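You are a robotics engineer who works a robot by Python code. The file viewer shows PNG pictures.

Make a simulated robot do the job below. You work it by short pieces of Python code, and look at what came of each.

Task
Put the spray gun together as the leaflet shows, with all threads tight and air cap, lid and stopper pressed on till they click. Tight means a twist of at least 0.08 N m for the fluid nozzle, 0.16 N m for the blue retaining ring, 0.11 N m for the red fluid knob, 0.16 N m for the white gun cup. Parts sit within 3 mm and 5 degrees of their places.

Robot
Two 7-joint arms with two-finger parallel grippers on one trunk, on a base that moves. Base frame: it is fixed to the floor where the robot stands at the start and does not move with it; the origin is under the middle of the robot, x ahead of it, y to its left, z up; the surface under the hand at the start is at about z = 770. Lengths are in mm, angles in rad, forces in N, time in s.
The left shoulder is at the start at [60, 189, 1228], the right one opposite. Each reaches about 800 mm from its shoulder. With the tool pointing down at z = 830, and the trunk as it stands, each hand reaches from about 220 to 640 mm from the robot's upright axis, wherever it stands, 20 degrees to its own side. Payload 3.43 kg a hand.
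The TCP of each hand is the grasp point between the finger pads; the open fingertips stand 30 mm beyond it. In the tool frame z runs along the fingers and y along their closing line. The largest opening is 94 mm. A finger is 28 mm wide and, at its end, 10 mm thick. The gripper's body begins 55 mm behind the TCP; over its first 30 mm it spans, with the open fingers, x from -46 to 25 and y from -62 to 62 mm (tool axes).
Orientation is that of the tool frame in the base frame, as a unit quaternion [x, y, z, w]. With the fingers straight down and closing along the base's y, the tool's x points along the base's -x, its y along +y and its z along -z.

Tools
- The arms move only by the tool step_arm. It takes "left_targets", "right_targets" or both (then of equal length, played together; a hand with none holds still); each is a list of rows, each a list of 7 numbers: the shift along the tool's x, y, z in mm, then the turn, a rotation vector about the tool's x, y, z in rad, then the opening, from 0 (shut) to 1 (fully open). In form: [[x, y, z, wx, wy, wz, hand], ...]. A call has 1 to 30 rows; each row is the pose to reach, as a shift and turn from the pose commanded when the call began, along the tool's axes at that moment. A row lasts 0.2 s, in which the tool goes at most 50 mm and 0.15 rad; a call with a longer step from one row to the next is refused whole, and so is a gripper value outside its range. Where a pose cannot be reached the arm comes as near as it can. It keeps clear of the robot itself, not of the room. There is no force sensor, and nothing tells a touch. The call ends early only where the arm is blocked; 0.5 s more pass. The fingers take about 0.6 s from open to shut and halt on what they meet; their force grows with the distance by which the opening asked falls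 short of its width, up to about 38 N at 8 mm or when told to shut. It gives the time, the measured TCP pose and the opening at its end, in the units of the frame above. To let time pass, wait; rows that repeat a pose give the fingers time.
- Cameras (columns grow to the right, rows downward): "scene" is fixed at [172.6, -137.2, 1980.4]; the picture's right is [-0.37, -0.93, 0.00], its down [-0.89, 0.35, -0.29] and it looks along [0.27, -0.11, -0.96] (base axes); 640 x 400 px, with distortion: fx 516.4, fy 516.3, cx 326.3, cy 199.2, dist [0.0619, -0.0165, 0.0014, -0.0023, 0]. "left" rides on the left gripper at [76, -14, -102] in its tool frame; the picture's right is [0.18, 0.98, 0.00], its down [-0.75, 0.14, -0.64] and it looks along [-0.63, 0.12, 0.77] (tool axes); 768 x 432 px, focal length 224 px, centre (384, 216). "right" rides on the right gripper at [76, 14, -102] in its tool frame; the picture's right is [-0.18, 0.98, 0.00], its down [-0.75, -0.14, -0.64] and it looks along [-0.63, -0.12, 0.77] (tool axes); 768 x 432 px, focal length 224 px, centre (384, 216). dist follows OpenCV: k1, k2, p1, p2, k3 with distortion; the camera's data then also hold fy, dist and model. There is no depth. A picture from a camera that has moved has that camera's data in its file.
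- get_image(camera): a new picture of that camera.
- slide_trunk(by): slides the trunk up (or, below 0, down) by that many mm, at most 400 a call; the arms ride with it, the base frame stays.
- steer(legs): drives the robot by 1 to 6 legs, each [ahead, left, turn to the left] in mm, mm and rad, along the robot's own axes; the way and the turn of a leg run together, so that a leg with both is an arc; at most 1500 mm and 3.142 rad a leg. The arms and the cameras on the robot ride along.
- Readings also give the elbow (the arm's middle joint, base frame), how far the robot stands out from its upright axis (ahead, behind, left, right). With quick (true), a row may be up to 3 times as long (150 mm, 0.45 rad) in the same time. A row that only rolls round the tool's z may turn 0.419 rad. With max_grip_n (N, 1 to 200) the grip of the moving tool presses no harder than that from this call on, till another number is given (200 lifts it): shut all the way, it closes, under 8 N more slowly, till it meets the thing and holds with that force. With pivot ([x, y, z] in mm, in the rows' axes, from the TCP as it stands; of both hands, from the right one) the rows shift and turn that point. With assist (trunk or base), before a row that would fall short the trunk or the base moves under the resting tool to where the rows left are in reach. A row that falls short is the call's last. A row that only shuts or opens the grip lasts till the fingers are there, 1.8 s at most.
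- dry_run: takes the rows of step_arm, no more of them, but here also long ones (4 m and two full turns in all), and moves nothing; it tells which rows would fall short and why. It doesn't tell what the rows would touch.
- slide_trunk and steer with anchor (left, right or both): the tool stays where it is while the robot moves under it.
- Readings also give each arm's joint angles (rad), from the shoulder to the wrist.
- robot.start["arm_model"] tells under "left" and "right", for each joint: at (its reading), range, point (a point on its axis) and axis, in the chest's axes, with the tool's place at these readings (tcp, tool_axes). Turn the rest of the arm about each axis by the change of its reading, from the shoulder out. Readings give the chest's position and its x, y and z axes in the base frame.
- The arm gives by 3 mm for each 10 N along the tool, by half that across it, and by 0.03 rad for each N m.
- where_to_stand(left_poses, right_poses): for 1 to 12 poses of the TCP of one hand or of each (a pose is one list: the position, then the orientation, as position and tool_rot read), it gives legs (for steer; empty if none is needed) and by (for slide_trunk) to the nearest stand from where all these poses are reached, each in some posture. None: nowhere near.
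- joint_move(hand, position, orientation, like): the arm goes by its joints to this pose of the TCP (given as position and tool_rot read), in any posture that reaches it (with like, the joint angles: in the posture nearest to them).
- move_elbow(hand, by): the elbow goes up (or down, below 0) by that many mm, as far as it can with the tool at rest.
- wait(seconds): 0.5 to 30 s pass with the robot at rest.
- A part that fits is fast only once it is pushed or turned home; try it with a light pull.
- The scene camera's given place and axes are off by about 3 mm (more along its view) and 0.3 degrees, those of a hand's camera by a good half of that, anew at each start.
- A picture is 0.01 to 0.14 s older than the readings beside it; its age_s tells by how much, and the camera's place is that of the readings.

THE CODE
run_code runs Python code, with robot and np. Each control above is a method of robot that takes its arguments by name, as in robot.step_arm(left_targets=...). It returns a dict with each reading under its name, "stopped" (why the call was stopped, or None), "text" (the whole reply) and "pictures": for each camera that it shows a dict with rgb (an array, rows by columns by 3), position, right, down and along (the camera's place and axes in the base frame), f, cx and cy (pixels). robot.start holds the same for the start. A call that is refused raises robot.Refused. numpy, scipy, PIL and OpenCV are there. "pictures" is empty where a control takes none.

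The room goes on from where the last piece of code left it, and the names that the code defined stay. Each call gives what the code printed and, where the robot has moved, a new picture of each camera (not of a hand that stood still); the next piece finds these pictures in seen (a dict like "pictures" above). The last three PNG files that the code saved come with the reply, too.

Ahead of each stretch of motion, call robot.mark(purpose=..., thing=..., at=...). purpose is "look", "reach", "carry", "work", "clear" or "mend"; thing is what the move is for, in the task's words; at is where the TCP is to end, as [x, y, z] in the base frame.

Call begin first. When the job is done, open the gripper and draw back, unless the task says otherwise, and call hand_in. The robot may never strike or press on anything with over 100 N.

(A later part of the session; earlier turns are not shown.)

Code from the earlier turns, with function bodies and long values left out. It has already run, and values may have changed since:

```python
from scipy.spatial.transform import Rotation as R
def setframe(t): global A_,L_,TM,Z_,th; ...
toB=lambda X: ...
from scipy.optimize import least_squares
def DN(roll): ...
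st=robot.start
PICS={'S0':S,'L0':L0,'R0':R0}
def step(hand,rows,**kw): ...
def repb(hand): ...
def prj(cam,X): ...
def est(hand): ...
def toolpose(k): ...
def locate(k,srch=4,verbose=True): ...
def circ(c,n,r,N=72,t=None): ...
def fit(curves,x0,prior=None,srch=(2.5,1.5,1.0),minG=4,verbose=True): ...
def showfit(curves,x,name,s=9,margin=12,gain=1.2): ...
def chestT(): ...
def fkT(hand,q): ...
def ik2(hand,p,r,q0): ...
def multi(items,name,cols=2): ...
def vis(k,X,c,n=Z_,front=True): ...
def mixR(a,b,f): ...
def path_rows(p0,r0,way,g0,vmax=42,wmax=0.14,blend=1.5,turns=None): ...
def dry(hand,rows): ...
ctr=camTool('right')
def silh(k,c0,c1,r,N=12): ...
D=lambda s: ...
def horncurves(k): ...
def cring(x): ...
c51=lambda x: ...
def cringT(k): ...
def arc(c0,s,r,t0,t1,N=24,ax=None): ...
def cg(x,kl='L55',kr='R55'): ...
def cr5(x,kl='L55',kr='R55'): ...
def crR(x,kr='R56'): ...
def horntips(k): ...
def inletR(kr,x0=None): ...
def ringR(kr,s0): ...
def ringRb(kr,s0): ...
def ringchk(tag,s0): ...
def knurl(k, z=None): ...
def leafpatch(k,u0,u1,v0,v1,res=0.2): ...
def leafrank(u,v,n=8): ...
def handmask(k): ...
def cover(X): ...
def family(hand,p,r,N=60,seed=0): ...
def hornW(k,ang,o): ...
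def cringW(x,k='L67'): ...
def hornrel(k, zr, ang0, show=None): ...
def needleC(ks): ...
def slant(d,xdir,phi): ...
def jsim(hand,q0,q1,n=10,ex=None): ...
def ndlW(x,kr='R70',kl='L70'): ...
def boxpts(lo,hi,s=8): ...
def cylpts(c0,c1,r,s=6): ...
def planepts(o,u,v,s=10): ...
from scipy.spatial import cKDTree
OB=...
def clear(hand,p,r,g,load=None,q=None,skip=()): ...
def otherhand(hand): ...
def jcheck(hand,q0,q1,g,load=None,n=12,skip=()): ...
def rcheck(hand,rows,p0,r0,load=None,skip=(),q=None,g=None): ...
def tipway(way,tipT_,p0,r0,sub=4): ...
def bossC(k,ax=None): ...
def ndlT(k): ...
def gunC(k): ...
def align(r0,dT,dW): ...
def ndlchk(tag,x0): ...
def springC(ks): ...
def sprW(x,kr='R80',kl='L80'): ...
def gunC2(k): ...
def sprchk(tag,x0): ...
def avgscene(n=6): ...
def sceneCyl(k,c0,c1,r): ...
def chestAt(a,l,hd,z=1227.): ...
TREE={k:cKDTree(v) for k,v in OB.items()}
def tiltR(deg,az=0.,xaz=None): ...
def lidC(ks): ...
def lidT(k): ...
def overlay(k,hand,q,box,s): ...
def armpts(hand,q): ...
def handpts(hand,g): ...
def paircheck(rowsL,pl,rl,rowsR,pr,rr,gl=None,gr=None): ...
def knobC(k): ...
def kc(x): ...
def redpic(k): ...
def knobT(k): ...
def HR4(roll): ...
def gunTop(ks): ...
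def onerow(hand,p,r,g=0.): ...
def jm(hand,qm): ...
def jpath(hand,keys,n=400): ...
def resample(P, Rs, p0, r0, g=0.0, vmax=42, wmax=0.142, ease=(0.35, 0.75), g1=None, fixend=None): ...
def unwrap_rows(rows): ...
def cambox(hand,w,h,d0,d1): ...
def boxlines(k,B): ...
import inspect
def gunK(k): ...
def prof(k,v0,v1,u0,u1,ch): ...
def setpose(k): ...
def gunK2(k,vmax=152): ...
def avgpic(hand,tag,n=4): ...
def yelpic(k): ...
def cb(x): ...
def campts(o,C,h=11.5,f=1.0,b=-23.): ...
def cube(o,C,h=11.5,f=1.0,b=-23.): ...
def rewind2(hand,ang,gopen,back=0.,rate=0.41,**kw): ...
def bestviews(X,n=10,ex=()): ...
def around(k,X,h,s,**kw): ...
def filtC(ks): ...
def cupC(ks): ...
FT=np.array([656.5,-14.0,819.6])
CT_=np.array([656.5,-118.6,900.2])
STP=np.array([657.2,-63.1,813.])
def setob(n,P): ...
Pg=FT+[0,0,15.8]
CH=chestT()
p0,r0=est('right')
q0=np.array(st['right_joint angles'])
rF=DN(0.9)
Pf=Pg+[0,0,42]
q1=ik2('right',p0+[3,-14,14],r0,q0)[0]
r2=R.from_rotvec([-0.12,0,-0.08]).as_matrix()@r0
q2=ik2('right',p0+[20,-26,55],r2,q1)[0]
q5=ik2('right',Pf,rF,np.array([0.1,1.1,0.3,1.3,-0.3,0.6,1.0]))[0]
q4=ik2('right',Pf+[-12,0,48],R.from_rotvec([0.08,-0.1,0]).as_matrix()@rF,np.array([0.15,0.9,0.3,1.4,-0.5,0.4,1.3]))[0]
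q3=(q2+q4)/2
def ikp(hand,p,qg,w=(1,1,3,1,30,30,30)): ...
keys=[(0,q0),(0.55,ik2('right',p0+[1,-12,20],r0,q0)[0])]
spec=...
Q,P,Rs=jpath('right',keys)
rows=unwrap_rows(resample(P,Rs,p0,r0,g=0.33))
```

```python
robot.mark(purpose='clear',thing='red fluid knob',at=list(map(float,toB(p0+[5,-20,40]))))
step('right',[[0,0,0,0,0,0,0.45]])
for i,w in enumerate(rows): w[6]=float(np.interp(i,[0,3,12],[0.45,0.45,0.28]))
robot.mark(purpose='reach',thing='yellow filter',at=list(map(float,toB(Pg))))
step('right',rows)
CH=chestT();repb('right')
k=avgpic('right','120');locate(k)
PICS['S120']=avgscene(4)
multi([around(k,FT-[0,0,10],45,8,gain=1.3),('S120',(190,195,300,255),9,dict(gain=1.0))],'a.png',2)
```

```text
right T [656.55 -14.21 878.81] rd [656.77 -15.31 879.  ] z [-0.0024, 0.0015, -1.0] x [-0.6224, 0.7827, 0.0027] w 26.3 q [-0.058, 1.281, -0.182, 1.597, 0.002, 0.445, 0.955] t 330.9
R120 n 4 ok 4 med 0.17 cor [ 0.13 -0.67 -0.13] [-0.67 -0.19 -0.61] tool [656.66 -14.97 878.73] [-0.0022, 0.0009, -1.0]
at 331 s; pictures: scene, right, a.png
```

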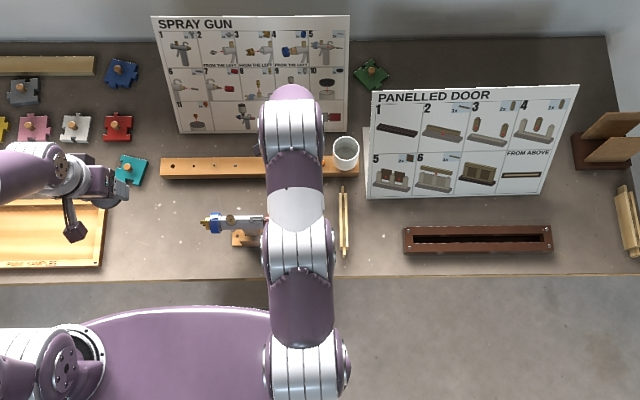

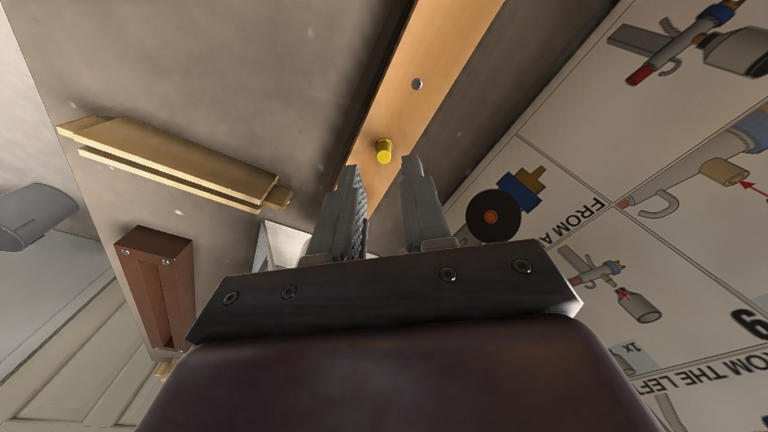

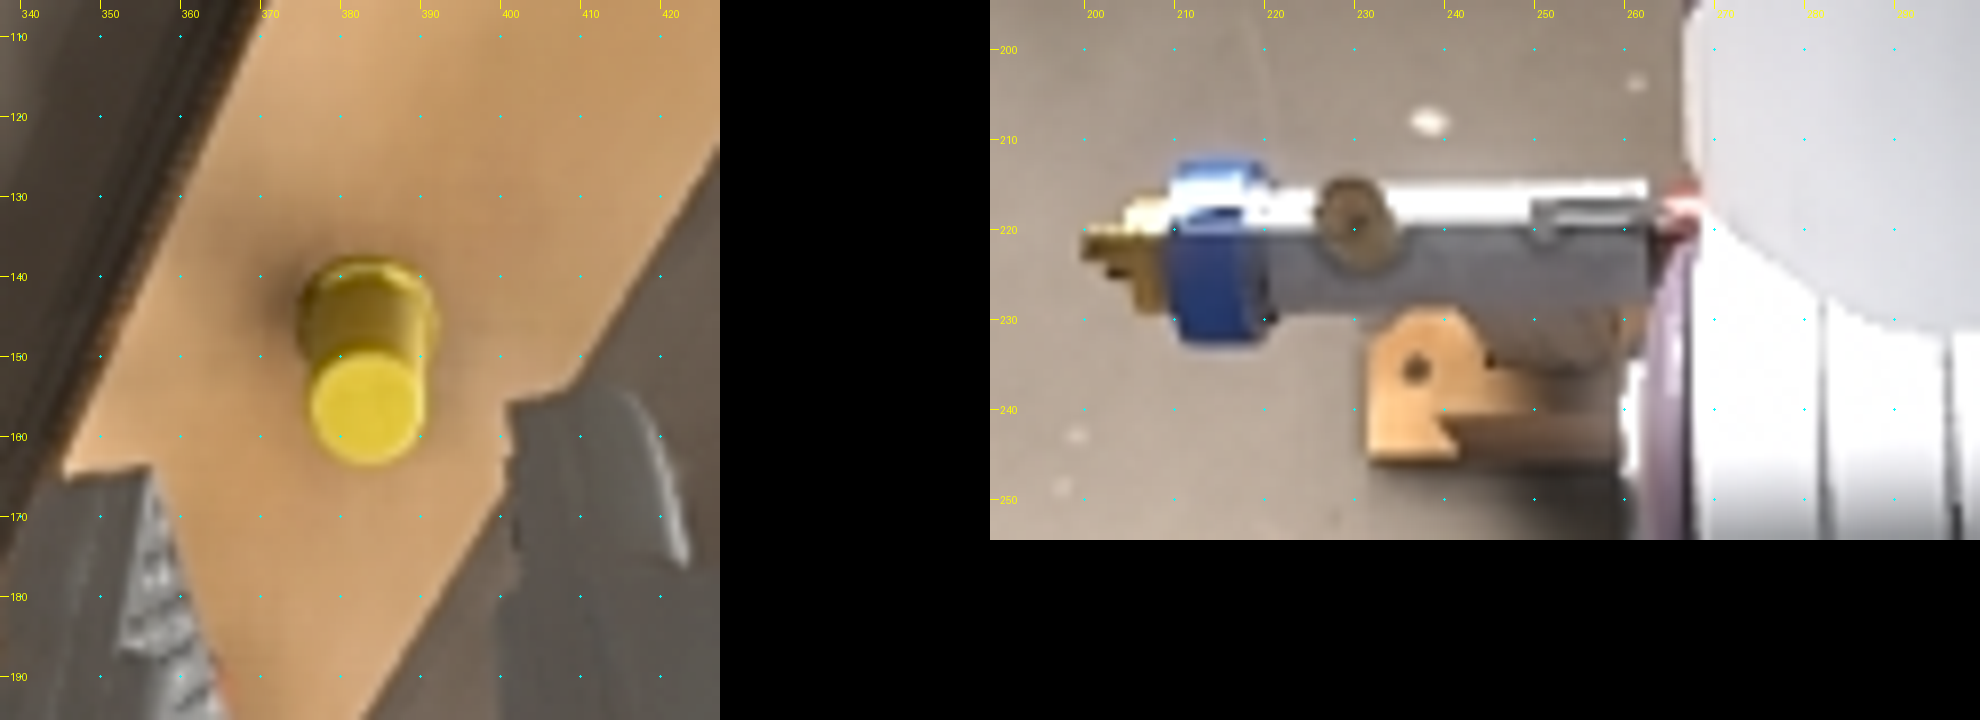

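```python
xf2=fit(filtC(['R120']),np.r_[FT,5.4,20,6.9],prior=[2,2,0.3,0.3,1,0.5],srch=(2,1.2,0.8))
showfit(filtC(['R120']),xf2,'a.png',s=14)
p,r=toolpose('R120');print(r.T@(xf2[:3]-p))
xf3=fit(filtC(['R103','R104','L111','R120']),np.r_[FT,5.4,20,6.9],prior=[2,2,2,0.3,1,0.5],srch=(2,1.2,0.8))
```

```text
fit [656.7  -13.48 819.6    5.49  13.99   7.47] n [47, 20, 8, 6] rms px 0.31 sd [0.08 0.14 0.3  0.04 0.59 0.18]
[ 1.02  1.02 59.14]
fit [656.69 -13.7  819.44   5.42  20.66   7.07] n [44, 22, 5, 7, 43, 22, 8, 6, 45, 24, 7, 7, 46, 22, 8, 5] rms px 0.35 sd [0.03 0.03 0.05 0.02 0.12 0.07]
at 331 s; pictures: a.png
```

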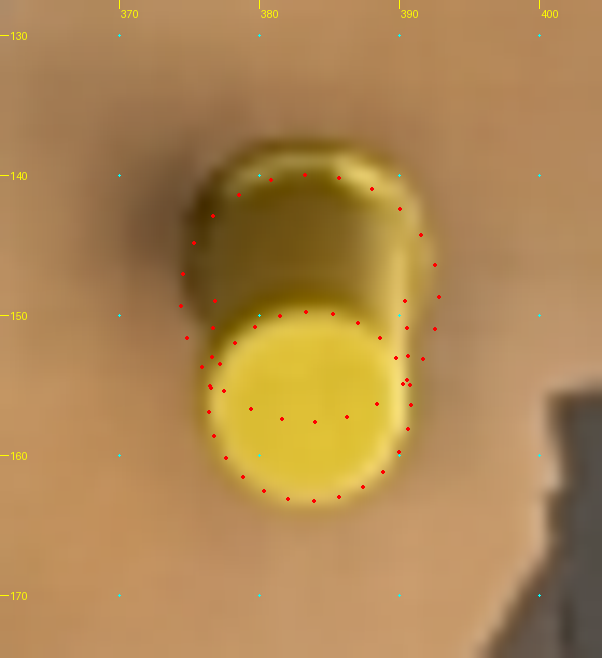

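```python
p,r=toolpose('R120');d=r.T@(np.array([656.7,-13.6,819.5])-p)-[0,0,15.6];print(d)
rows=[[d[0]*f1,d[1]*f1,d[2]*f,0,0,0,g] for f1,f,g in ((0.6,0.25,0.27),(1,0.62,0.25),(1,0.9,0.22),(1,1,0.2))]
rows=[[float(x) for x in w] for w in rows]
step('right',rows,max_grip_n=12)
repb('right')
k=avgpic('right','121',2);locate(k)
step('right',[[0,0,0,0,0,0,0.0]])
repb('right')
k=avgpic('right','122',2)
multi([('R121',(340,130,430,215),8,dict(gain=1.4)),('R122',(340,130,430,215),8,dict(gain=1.4))],'a.png',2)
```

```text
[ 0.92  0.95 43.63]
right T [655.14 -13.6  833.66] rd [656.1  -12.14 833.8 ] z [0.003, 0.0022, -1.0] x [-0.6221, 0.783, -0.0001] w 18.3 q [-0.065, 1.393, -0.159, 1.501, -0.002, 0.401, 0.963] t 332.5
R121 n 1 ok 1 med 0.12 cor [0.76 0.52 0.19] [-0.82 -0.07  0.84] tool [655.96 -13.14 833.9 ] [0.003, 0.0014, -1.0]
right T [655.37 -13.76 834.04] rd [655.69 -12.19 834.5 ] z [-0.0017, 0.0, -1.0] x [-0.6228, 0.7824, 0.001] w 10.5 q [-0.063, 1.393, -0.159, 1.501, -0.002, 0.405, 0.962] t 333.5
at 334 s; pictures: scene, right, a.png
```

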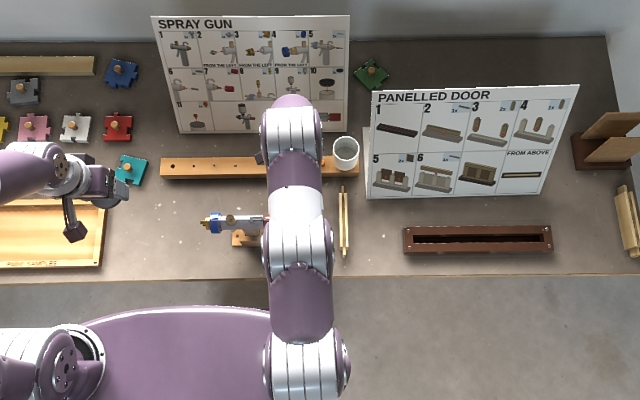

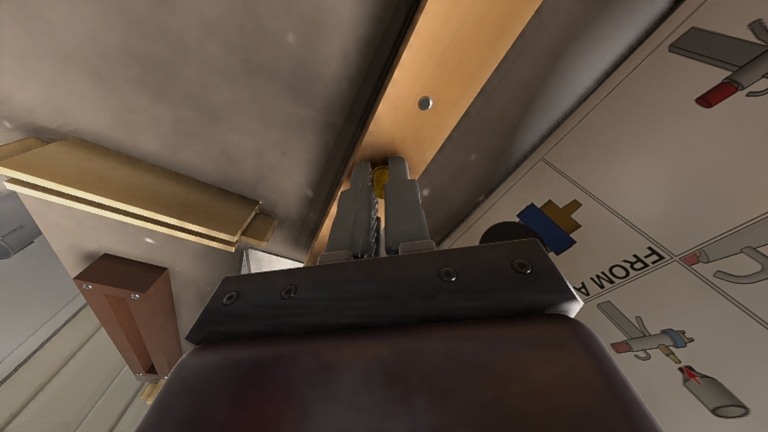

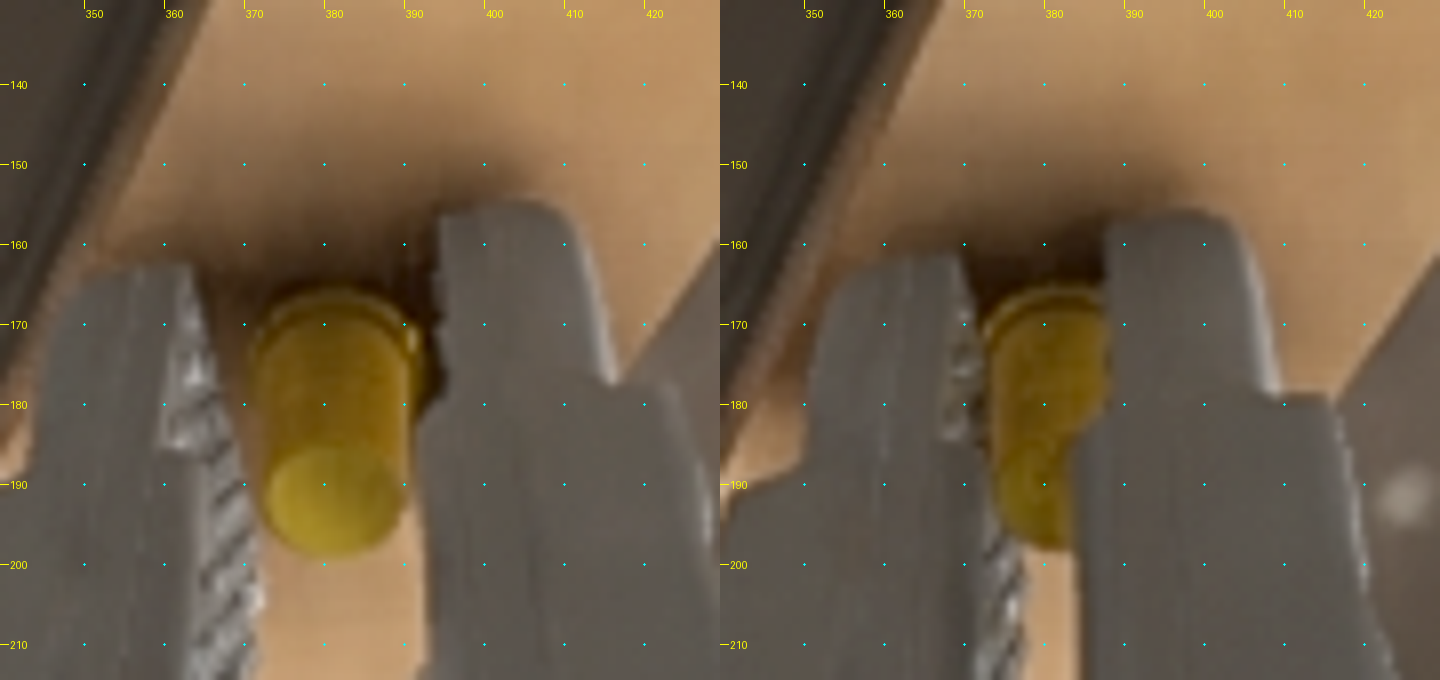

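```python
def filtT(k,top=True):
    yelpic(k)
    def c(x):
        o=np.array(x[:3]);ax=np.array([x[3],x[4],1]);ax/=np.linalg.norm(ax)
        X0=circ(o,ax,5.45,40);X1=circ(o+ax*20.2,ax,7.0,48);u0,v0=prj(ctr,X0).T;u1,v1=prj(ctr,X1).T
        return [(k,ctr,X0,np.ones(40,bool) if top else (v0>v0.mean()+3)&(u0<383)&(u0>376)),(k,ctr,X1,(v1<v1.mean()-2)&(top|((u1<387)&(u1>372))))]
    return c
xa=fit(filtT('R121'),[0,0,14.6,0,0],prior=[2,2,0.3,0.003,0.003],srch=(2,1.2,0.8))
xb=fit(filtT('R122',False),xa,prior=[2,1,0.3,0.01,0.003],srch=(2,1.2,0.8))
showfit(lambda x:filtT('R121')(xa)+filtT('R122',False)(xb),xa,'a.png',s=12)
p0,r0=est('right');IN=np.array([484.7,127.4,945.])
rI=DN(0.05)
fTip=np.array([xb[0],0,xb[2]+34.2]);print(fTip)
Pi=IN+[0,0,11]-rI@fTip
way=[(p0+[0,0,22],r0,0.,12),(p0+[-10,10,85],mixR(r0,rI,0.15),0.,36),(np.array([545,80,1012]),mixR(r0,rI,0.75),0.,42),(Pi+[0,0,16],rI,0.,36),(Pi,rI,0.,14)]
rows=path_rows(p0,r0,way,0.)
loadF=cylpts([0,0,14],[0,0,49],5,4)
rcheck('right',rows,p0,r0,loadF,skip=('filt',),g=0.12)
dry('right',rows)
```

```text
fit [-0.62 -0.43 14.4   0.01 -0.  ] n [31, 19] rms px 0.35 sd [0.25 0.08 0.34 0.01 0.  ]
fit [-0.19 -0.32 14.34  0.01 -0.  ] n [5, 14] rms px 0.11 sd [0.24 0.14 0.3  0.01 0.  ]
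[-0.19  0.   48.54]
0 [656. -13. 838.] [-0.06  1.39 -0.16  1.5   0.    0.41  0.95]  [(1, 'rack'), (17, 'table'), (23, 'stop')]
1 [656. -13. 848.] [-0.06  1.36 -0.16  1.52  0.    0.42  0.95]  [(2, 'rack'), (24, 'stop'), (27, 'cup')]
2 [654. -11. 867.] [-0.06  1.31 -0.16  1.57  0.    0.43  0.94]  [(16, 'rack'), (35, 'cup'), (35, 'stop')]
3 [649.  -6. 898.] [-0.07  1.21 -0.16  1.64  0.    0.45  0.89]  [(47, 'rack'), (58, 'cup'), (58, 'stop')]
4 [636.   5. 927.] [-0.1   1.12 -0.16  1.74  0.    0.44  0.82]  [(73, 'cup'), (76, 'rack'), (88, 'stop')]
5 [612.  25. 950.] [-0.15  1.02 -0.16  1.87  0.    0.41  0.75]  [(95, 'boss'), (97, 'gun'), (100, 'rack')]
6 [587.  45. 973.] [-0.22  0.92 -0.16  1.98  0.    0.39  0.69]  [(77, 'boss'), (80, 'gun'), (114, 'stand')]
7 [562.  66. 996.] [-0.28  0.83 -0.16  2.08  0.    0.39  0.63]  [(60, 'gun'), (70, 'boss'), (122, 'stand')]
8 [ 537.   86. 1012.] [-0.36  0.76 -0.16  2.16  0.    0.38  0.59]  [(47, 'gun'), (64, 'boss'), (132, 'other')]
9 [ 511.  107. 1017.] [-0.44  0.72 -0.16  2.23  0.    0.35  0.58]  [(29, 'gun'), (66, 'boss'), (112, 'other')]
10 [ 490.  123. 1017.] [-0.51  0.7  -0.16  2.28  0.    0.32  0.57]  [(22, 'gun'), (74, 'boss'), (97, 'other')]
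11 [ 485.  127. 1009.] [-0.53  0.72 -0.16  2.28  0.    0.29  0.57]  [(14, 'gun'), (72, 'boss'), (94, 'other')]
12 [ 485.  127. 1005.] [-0.53  0.73 -0.15  2.28  0.    0.28  0.57]  [(10, 'gun'), (70, 'boss'), (95, 'other')]
13 rows: every row is in reach
at 334 s; pictures: scene, a.png
```

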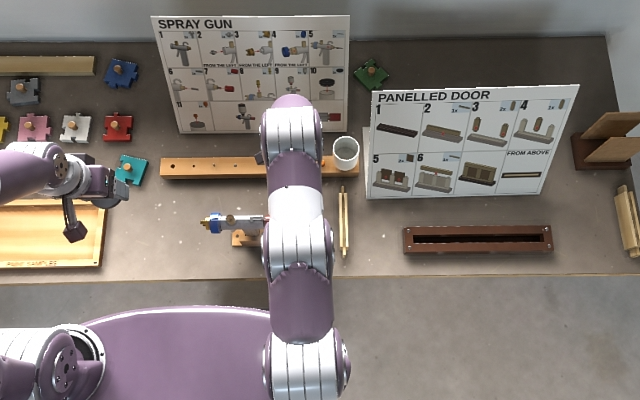

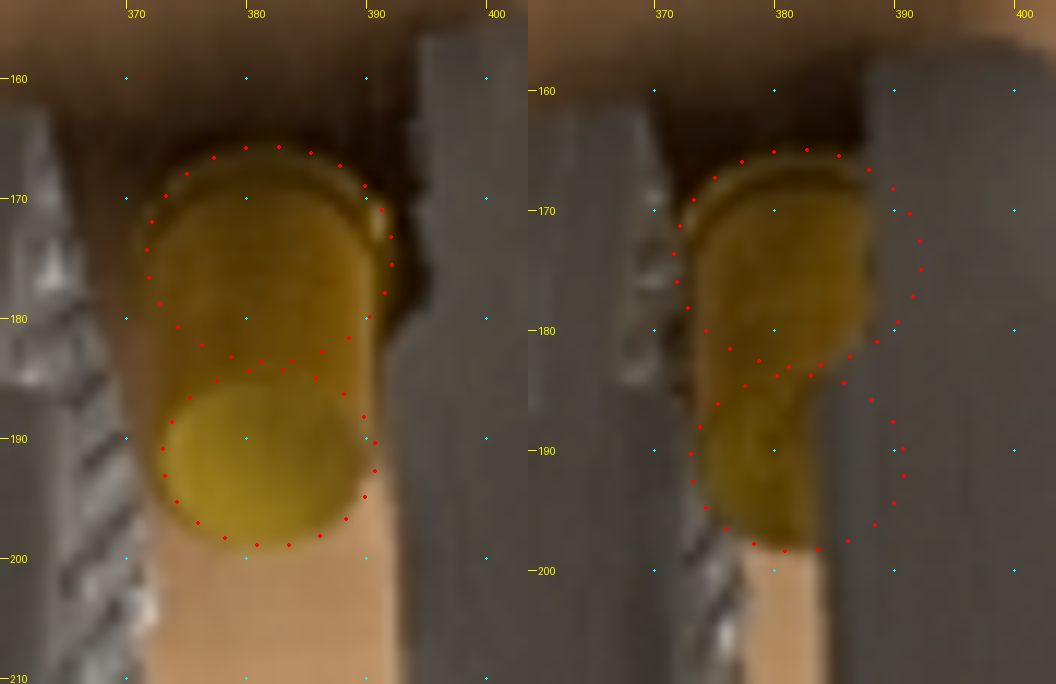

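```python
robot.mark(purpose='carry',thing='yellow filter',at=list(map(float,toB(Pi-[0,0,24]))))
step('right',rows)
CH=chestT();repb('right');repb('left')
k=avgpic('right','123');locate(k)
k2=avgpic('left','123');locate(k2)
multi([('R123',(335,105,430,210),8,dict(gain=1.4)),('L123',(70,0,190,90),8,dict(gain=1.2))],'a.png',2)
```

```text
right T [ 486.45  129.15 1005.03] rd [ 486.31  130.04 1004.9 ] z [0.0006, 0.001, -1.0] x [-0.9985, 0.0542, -0.0006] w 10.5 q [-0.536, 0.679, -0.054, 2.225, -0.003, 0.291, 0.592] t 336.6
left T [ 500.35  332.66 1087.47] rd [ 499.48  334.38 1085.8 ] z [0.134, -0.0064, -0.991] x [-0.991, -0.0005, -0.134] w 59.2 q [-0.01, -0.079, 0.63, 2.042, 0.007, 0.41, 0.01] t 336.6
R123 n 27 ok 26 med 0.13 cor [-0.03  0.32 -0.22] [-1.69 -0.13 -1.65] tool [ 486.4   129.17 1004.85] [0.0008, -0.0007, -1.0]
L123 n 21 ok 19 med 0.11 cor [-0.41  0.95 -0.67] [ 0.97 -0.76  1.21] tool [ 499.99  333.81 1086.89] [0.1348, -0.0053, -0.9909]
at 337 s; pictures: scene, right, a.png
```

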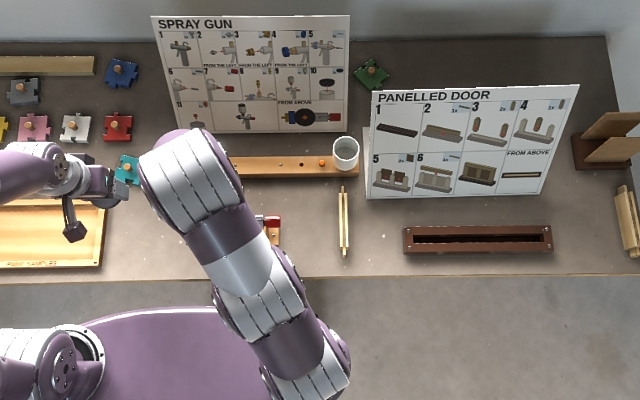

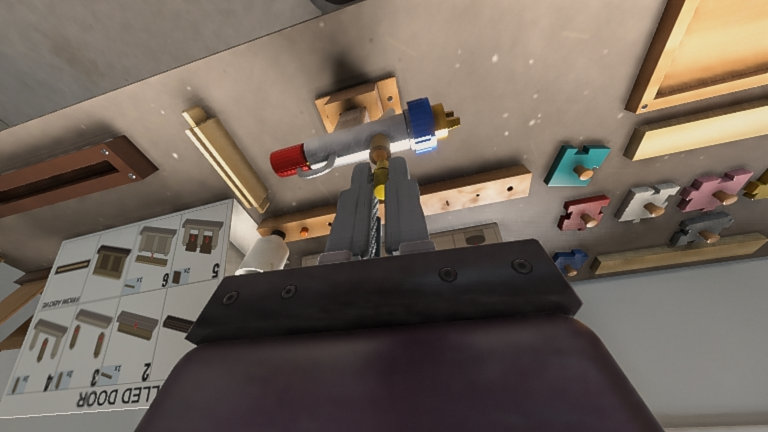

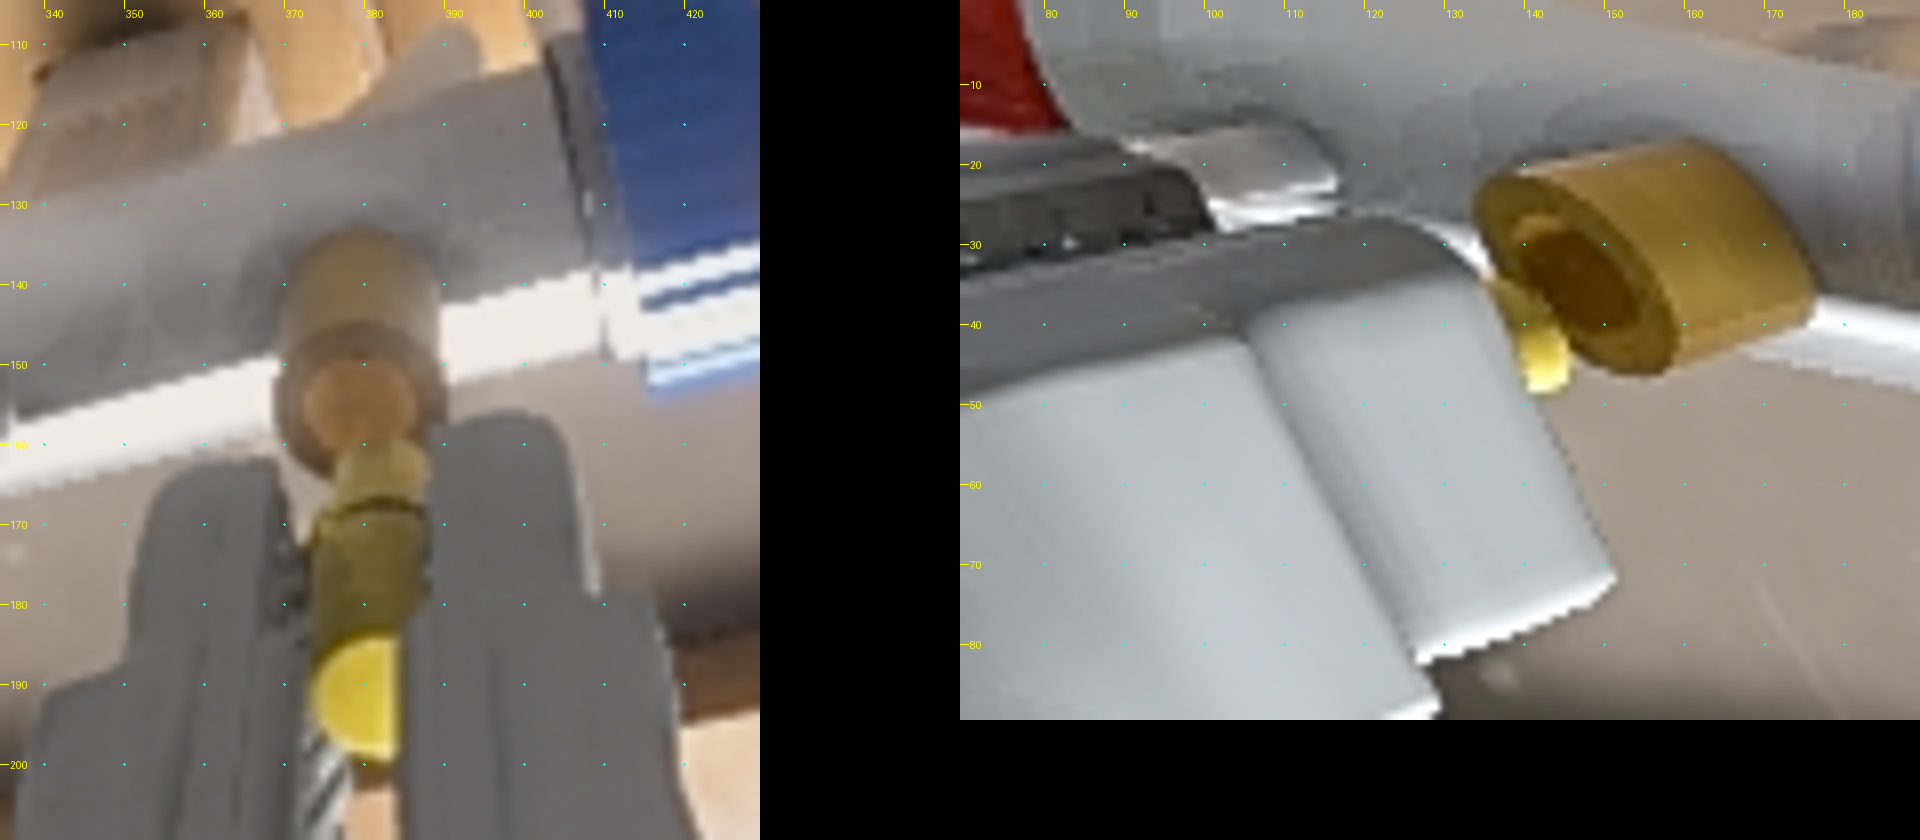

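```python
def inletC(ks,vmaxR=160):
    def c(x):
        o=np.array(x[:3]);ax=np.array([x[3],x[4],1]);ax/=np.linalg.norm(ax);out=[]
        for k in ks:
            X0=circ(o,ax,x[5],60);X1=circ(o,ax,x[6],40);u0,v0=prj(k,X0).T;u1,v1=prj(k,X1).T
            if k[0]=='R': m0=(v0<157)|((u0<375)&(v0<163));m1=(v1<157)
            else: m0=~((u0<147)&(v0>31));m1=v1>29
            out+=[(k,None,X0,m0),(k,None,X1,m1)]+[(k,None,X) for X in silh(k,o-ax*2,o-ax*19,x[5],12)]
        return out
    return c
xi=fit(inletC(['R123','L123']),np.r_[IN,0,0.013,8.55,4.9],prior=[2,2,2,0.01,0.01,0.3,0.3],srch=(2.5,1.5,1.0,0.8))
showfit(inletC(['R123','L123']),xi,'a.png',s=14)
p,r=toolpose('R123')
def tipC(x):
    o=np.array(x[:3]);ax=-r[:,2]
    X=circ(o,ax,x[3],40);uR,vR=prj('R123',X).T;uL,vL=prj('L123',X).T
    s=silh('R123',o+ax*0.5,o+ax*7,x[3],6);s=sorted(s,key=lambda X:prj('R123',X)[0,0])
    sl=silh('L123',o+ax*0.5,o+ax*3,x[3],4)
    return [('R123',None,X,(vR<vR.mean()-1)&(uR<387)),('R123',None,s[0]),('L123',None,X,vis('L123',X,o,ax))]+[('L123',None,X_) for X_ in sl]
xt=fit(tipC,np.r_[p+r@[0,0,48.5],4.4],prior=[1.5,1.5,2.5,0.3],srch=(2.5,1.5,1.0,0.8))
showfit(tipC,xt,'b.png',s=18)
print('tip in tool',r.T@(xt[:3]-p),'inlet in tool',r.T@(xi[:3]-p))
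```

```text
fit [484.15 127.33 945.26  -0.01   0.02   8.39   5.15] n [39, 22, 12, 12, 49, 26, 12, 11] rms px 0.25 sd [0.04 0.05 0.09 0.   0.01 0.02 0.05]
fit [486.06 129.23 957.82   4.6 ] n [11, 6, 20, 3, 4] rms px 0.31 sd [0.09 0.12 0.26 0.07]
tip in tool [ 0.38  0.08 47.04] inlet in tool [ 2.19 -1.92 59.59]
at 337 s; pictures: a.png, b.png
```

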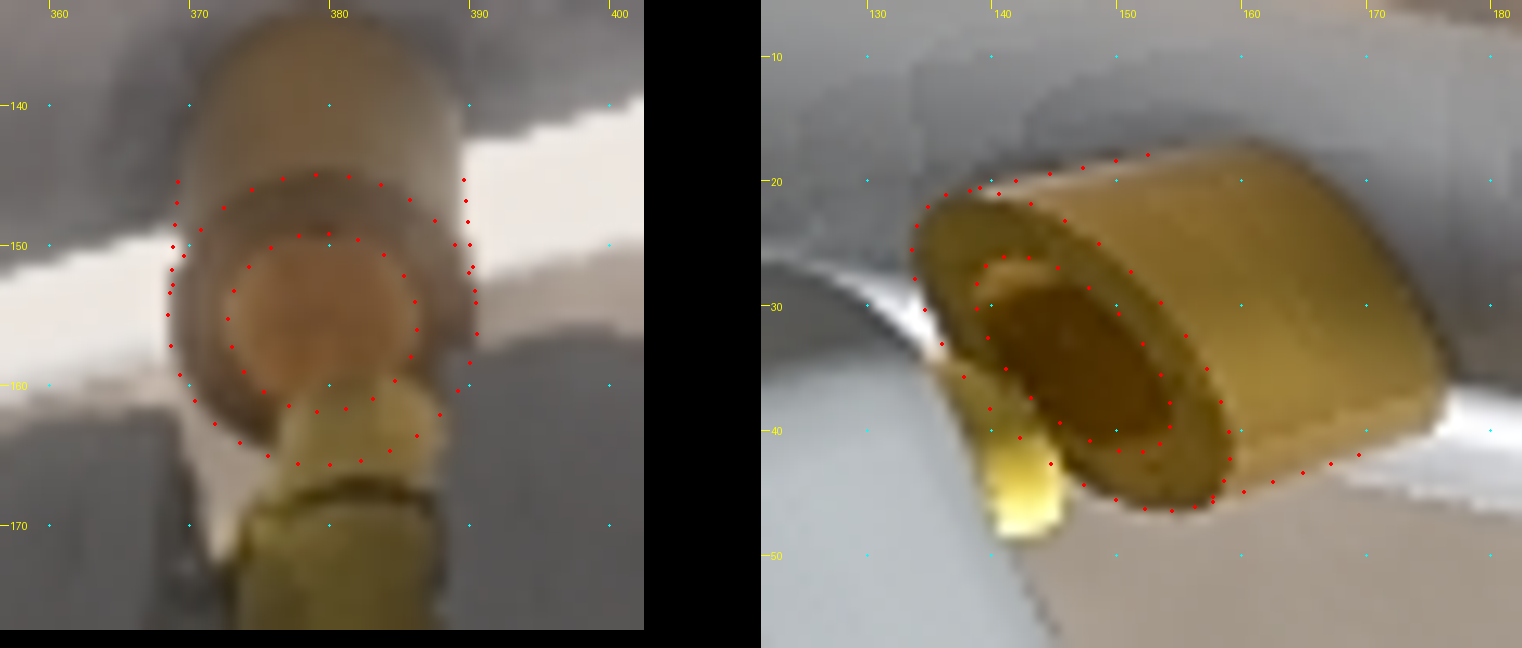

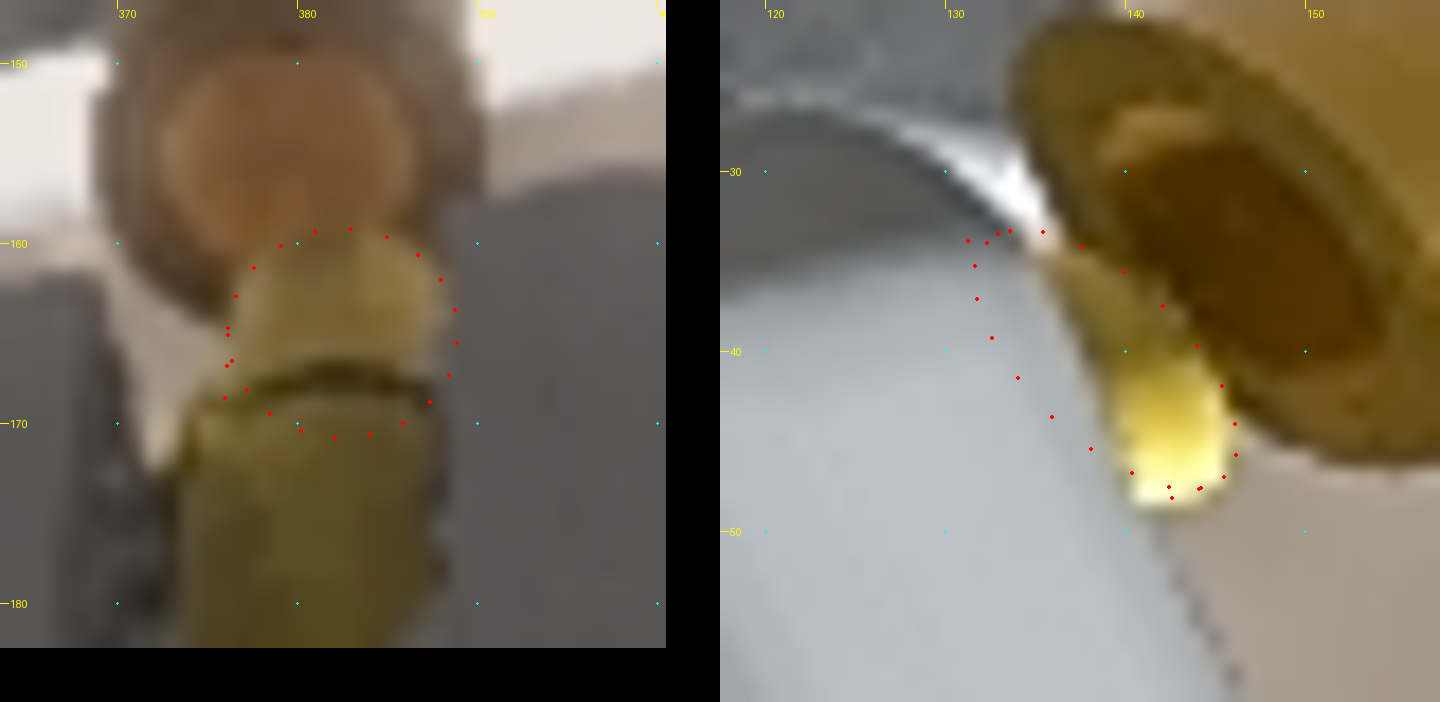

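```python
step('right',[[1.5,-1.5,4,0,0,0,0],[1.9,-1.95,8.5,0,0,0,0],[1.9,-1.95,10.5,0,0,0,0]])
repb('right')
k=avgpic('right','124');locate(k)
k2=avgpic('left','124');locate(k2)
def inletD(kR,kL,vR=157):
    def c(x):
        o=np.array(x[:3]);ax=np.array([-0.005,0.015,1]);ax/=np.linalg.norm(ax);out=[]
        for k in (kR,kL):
            X0=circ(o,ax,8.4,60);u0,v0=prj(k,X0).T
            if k[0]=='R': m0=(v0<vR)|((u0<375)&(v0<161))
            else: m0=vis(k,X0,o,ax)
            out+=[(k,None,X0,m0)]+[(k,None,X) for X in silh(k,o-ax*(2 if k[0]=='L' else 6),o-ax*19,8.4,12)]
        return out
    return c
xi2=fit(inletD('R124','L124',158),xi[:3],prior=[1,1,0.3],srch=(2,1.2,0.8))
p,r=toolpose('R124');print('inlet in tool',r.T@(xi2-p))
multi([('R124',(355,130,410,200),12,dict(gain=1.5,pts=prj('R124',circ(xi2,Z_,8.4,30)))),('L124',(120,5,185,65),12,dict(gain=1.3,pts=prj('L124',circ(xi2,Z_,8.4,30))))],'a.png',2)
```

```text
right T [485.15 127.74 993.76] rd [484.2  127.42 993.5 ] z [-0.0006, -0.0004, -1.0] x [-0.9985, 0.0553, 0.0006] w 10.5 q [-0.532, 0.703, -0.038, 2.22, -0.002, 0.255, 0.586] t 337.5
R124 n 25 ok 24 med 0.11 cor [-0.01 -0.34 -0.55] [-0.28 -1.11 -1.26] tool [485.23 127.27 993.3 ] [0.0005, -0.0007, -1.0]
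L124 n 22 ok 20 med 0.15 cor [-0.6   0.85 -0.65] [ 1.3  -1.02  1.14] tool [ 500.13  333.66 1086.8 ] [0.1346, -0.0049, -0.9909]
fit [484.07 127.4  945.26] n [22, 12, 12, 27, 12, 12] rms px 0.27 sd [0.04 0.06 0.12]
inlet in tool [ 1.19  0.09 48.04]
at 338 s; pictures: scene, right, a.png
```

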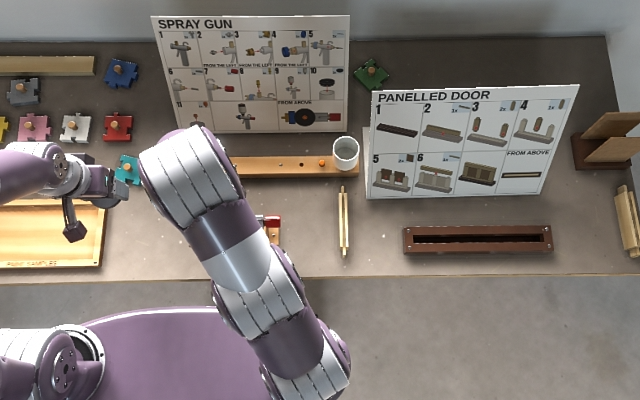

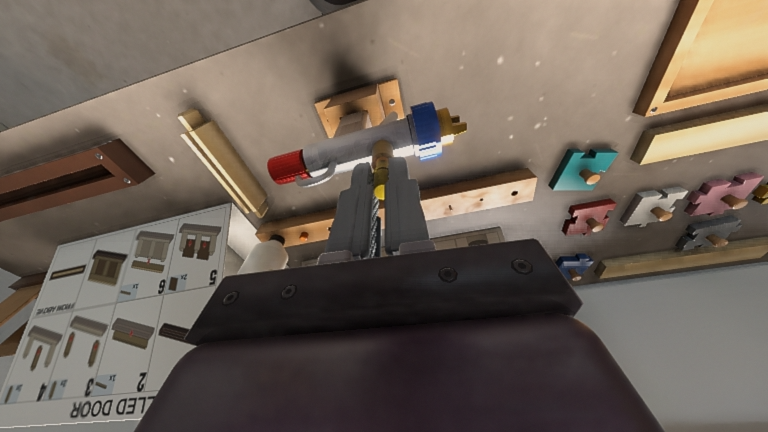

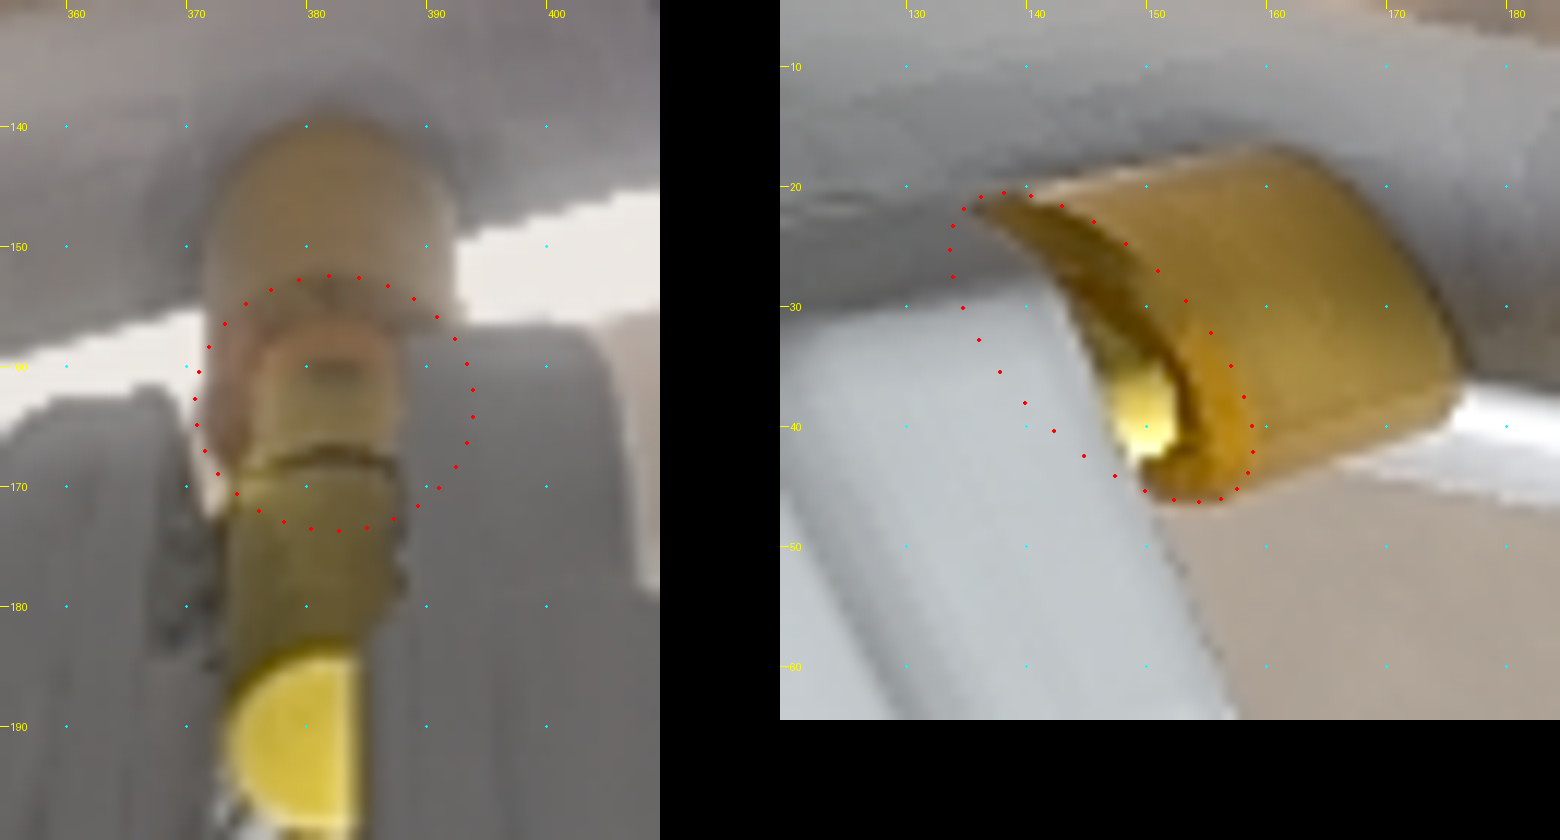

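```python
step('right',[[0.8,0,0,0,0,0,0],[1.0,0,1.8,0,0,0,0],[1.1,0,4,0,0,0,0]])
repb('right')
k=avgpic('right','125');locate(k)
k2=avgpic('left','125');locate(k2)
p,r=toolpose('R125');print('inlet in tool',r.T@(xi2-p))
multi([('R125',(355,130,410,200),12,dict(gain=1.5,pts=prj('R125',circ(xi2,Z_,8.4,30)))),('L125',(120,5,185,65),12,dict(gain=1.3,pts=prj('L125',circ(xi2,Z_,8.4,30))))],'a.png',2)
```

```text
right T [482.54 126.03 988.99] rd [483.43 127.76 990.2 ] z [0.0013, 0.0006, -1.0] x [-0.9984, 0.0567, -0.0013] w 10.5 q [-0.536, 0.709, -0.03, 2.225, -0.005, 0.236, 0.595] t 338.6
R125 n 24 ok 23 med 0.1 cor [0.63 0.93 0.52] [-0.32 -0.48 -0.22] tool [483.21 126.92 989.55] [0.0018, 0.0003, -1.0]
L125 n 23 ok 20 med 0.11 cor [-0.63  0.87 -0.57] [ 1.44 -1.11  0.85] tool [ 500.    333.72 1086.9 ] [0.1348, -0.0048, -0.9909]
inlet in tool [-0.75  0.51 44.3 ]
at 339 s; pictures: scene, right, a.png
```

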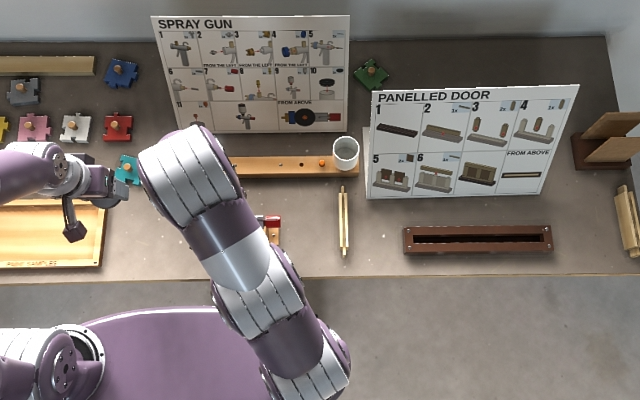

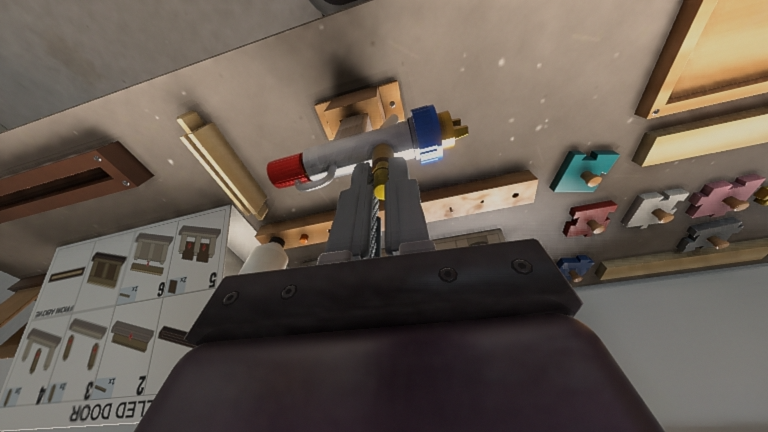

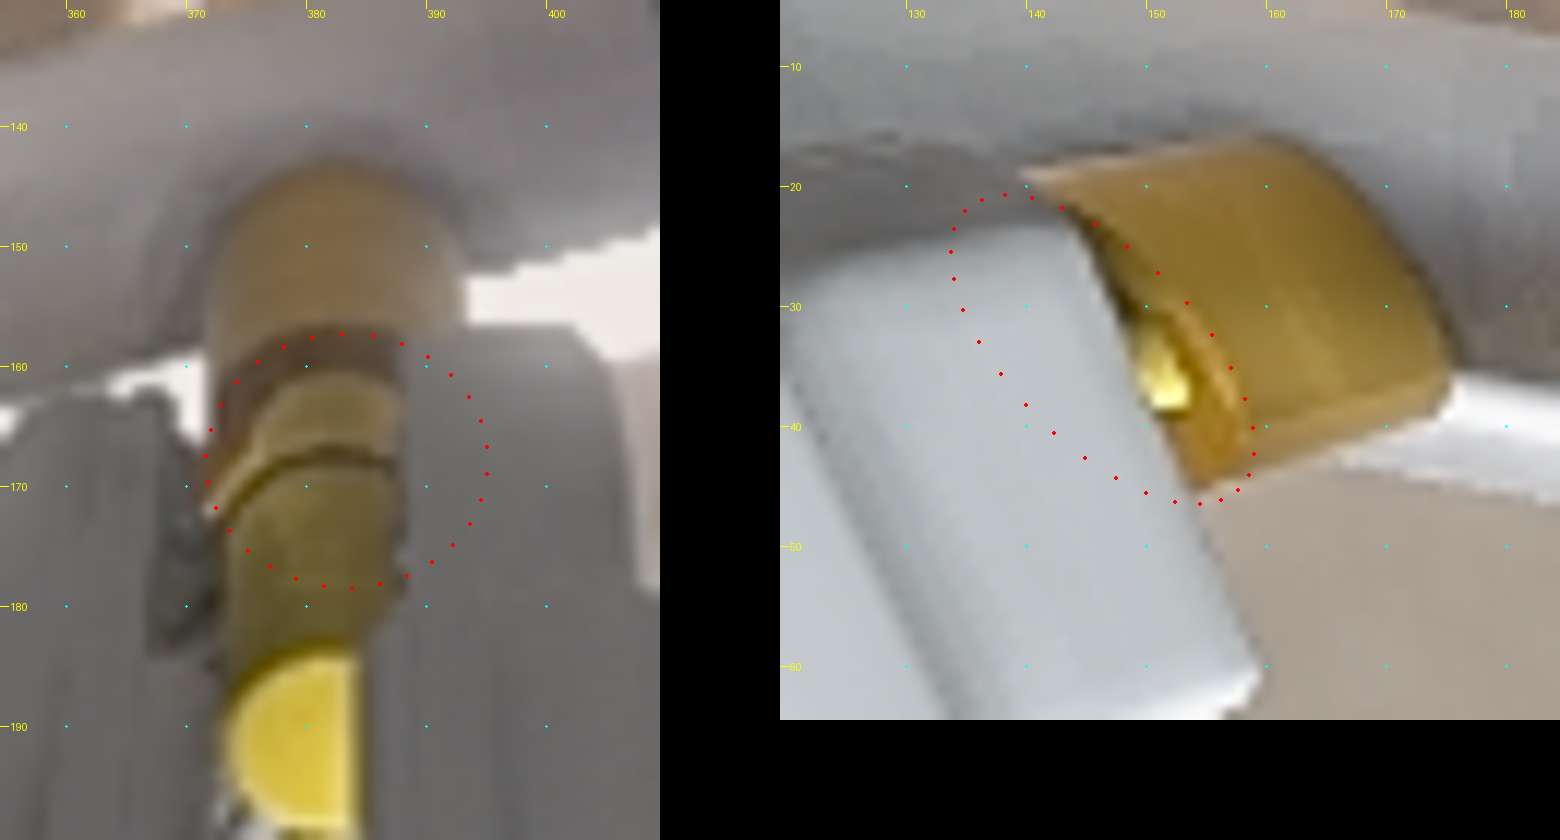

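```python
step('right',[[-0.5,0.2,3,0,0,0,0],[-0.7,0.25,7,0,0,0,0],[-0.7,0.2,10,0,0,0,0],[-0.7,0.2,12,0,0,0,0]])
repb('right')
k=avgpic('right','126');locate(k)
k2=avgpic('left','126');locate(k2)
p,r=toolpose('R126');print('inlet in tool',r.T@(xi2-p))
multi([('R126',(355,130,410,205),11,dict(gain=1.5,pts=prj('R126',circ(xi2,Z_,8.4,30)))),('L126',(120,5,185,65),12,dict(gain=1.3,pts=prj('L126',circ(xi2,Z_,8.4,30))))],'a.png',2)
```

```text
right T [482.12 127.4  977.27] rd [483.35 128.81 978.2 ] z [0.0008, -0.0008, -1.0] x [-0.9985, 0.0545, -0.0008] w 10.5 q [-0.536, 0.74, -0.017, 2.208, -0.005, 0.209, 0.593] t 339.8
R126 n 21 ok 20 med 0.12 cor [1.33 0.69 0.4 ] [ 0.15 -1.86 -1.84] tool [483.6  127.96 977.81] [0.0026, -0.0006, -1.0]
L126 n 21 ok 18 med 0.14 cor [-0.62  0.74 -0.73] [ 1.38 -0.99  1.82] tool [ 499.78  333.69 1086.84] [0.1349, -0.0048, -0.9909]
inlet in tool [-0.41 -0.52 32.55]
at 340 s; pictures: scene, right, a.png
```

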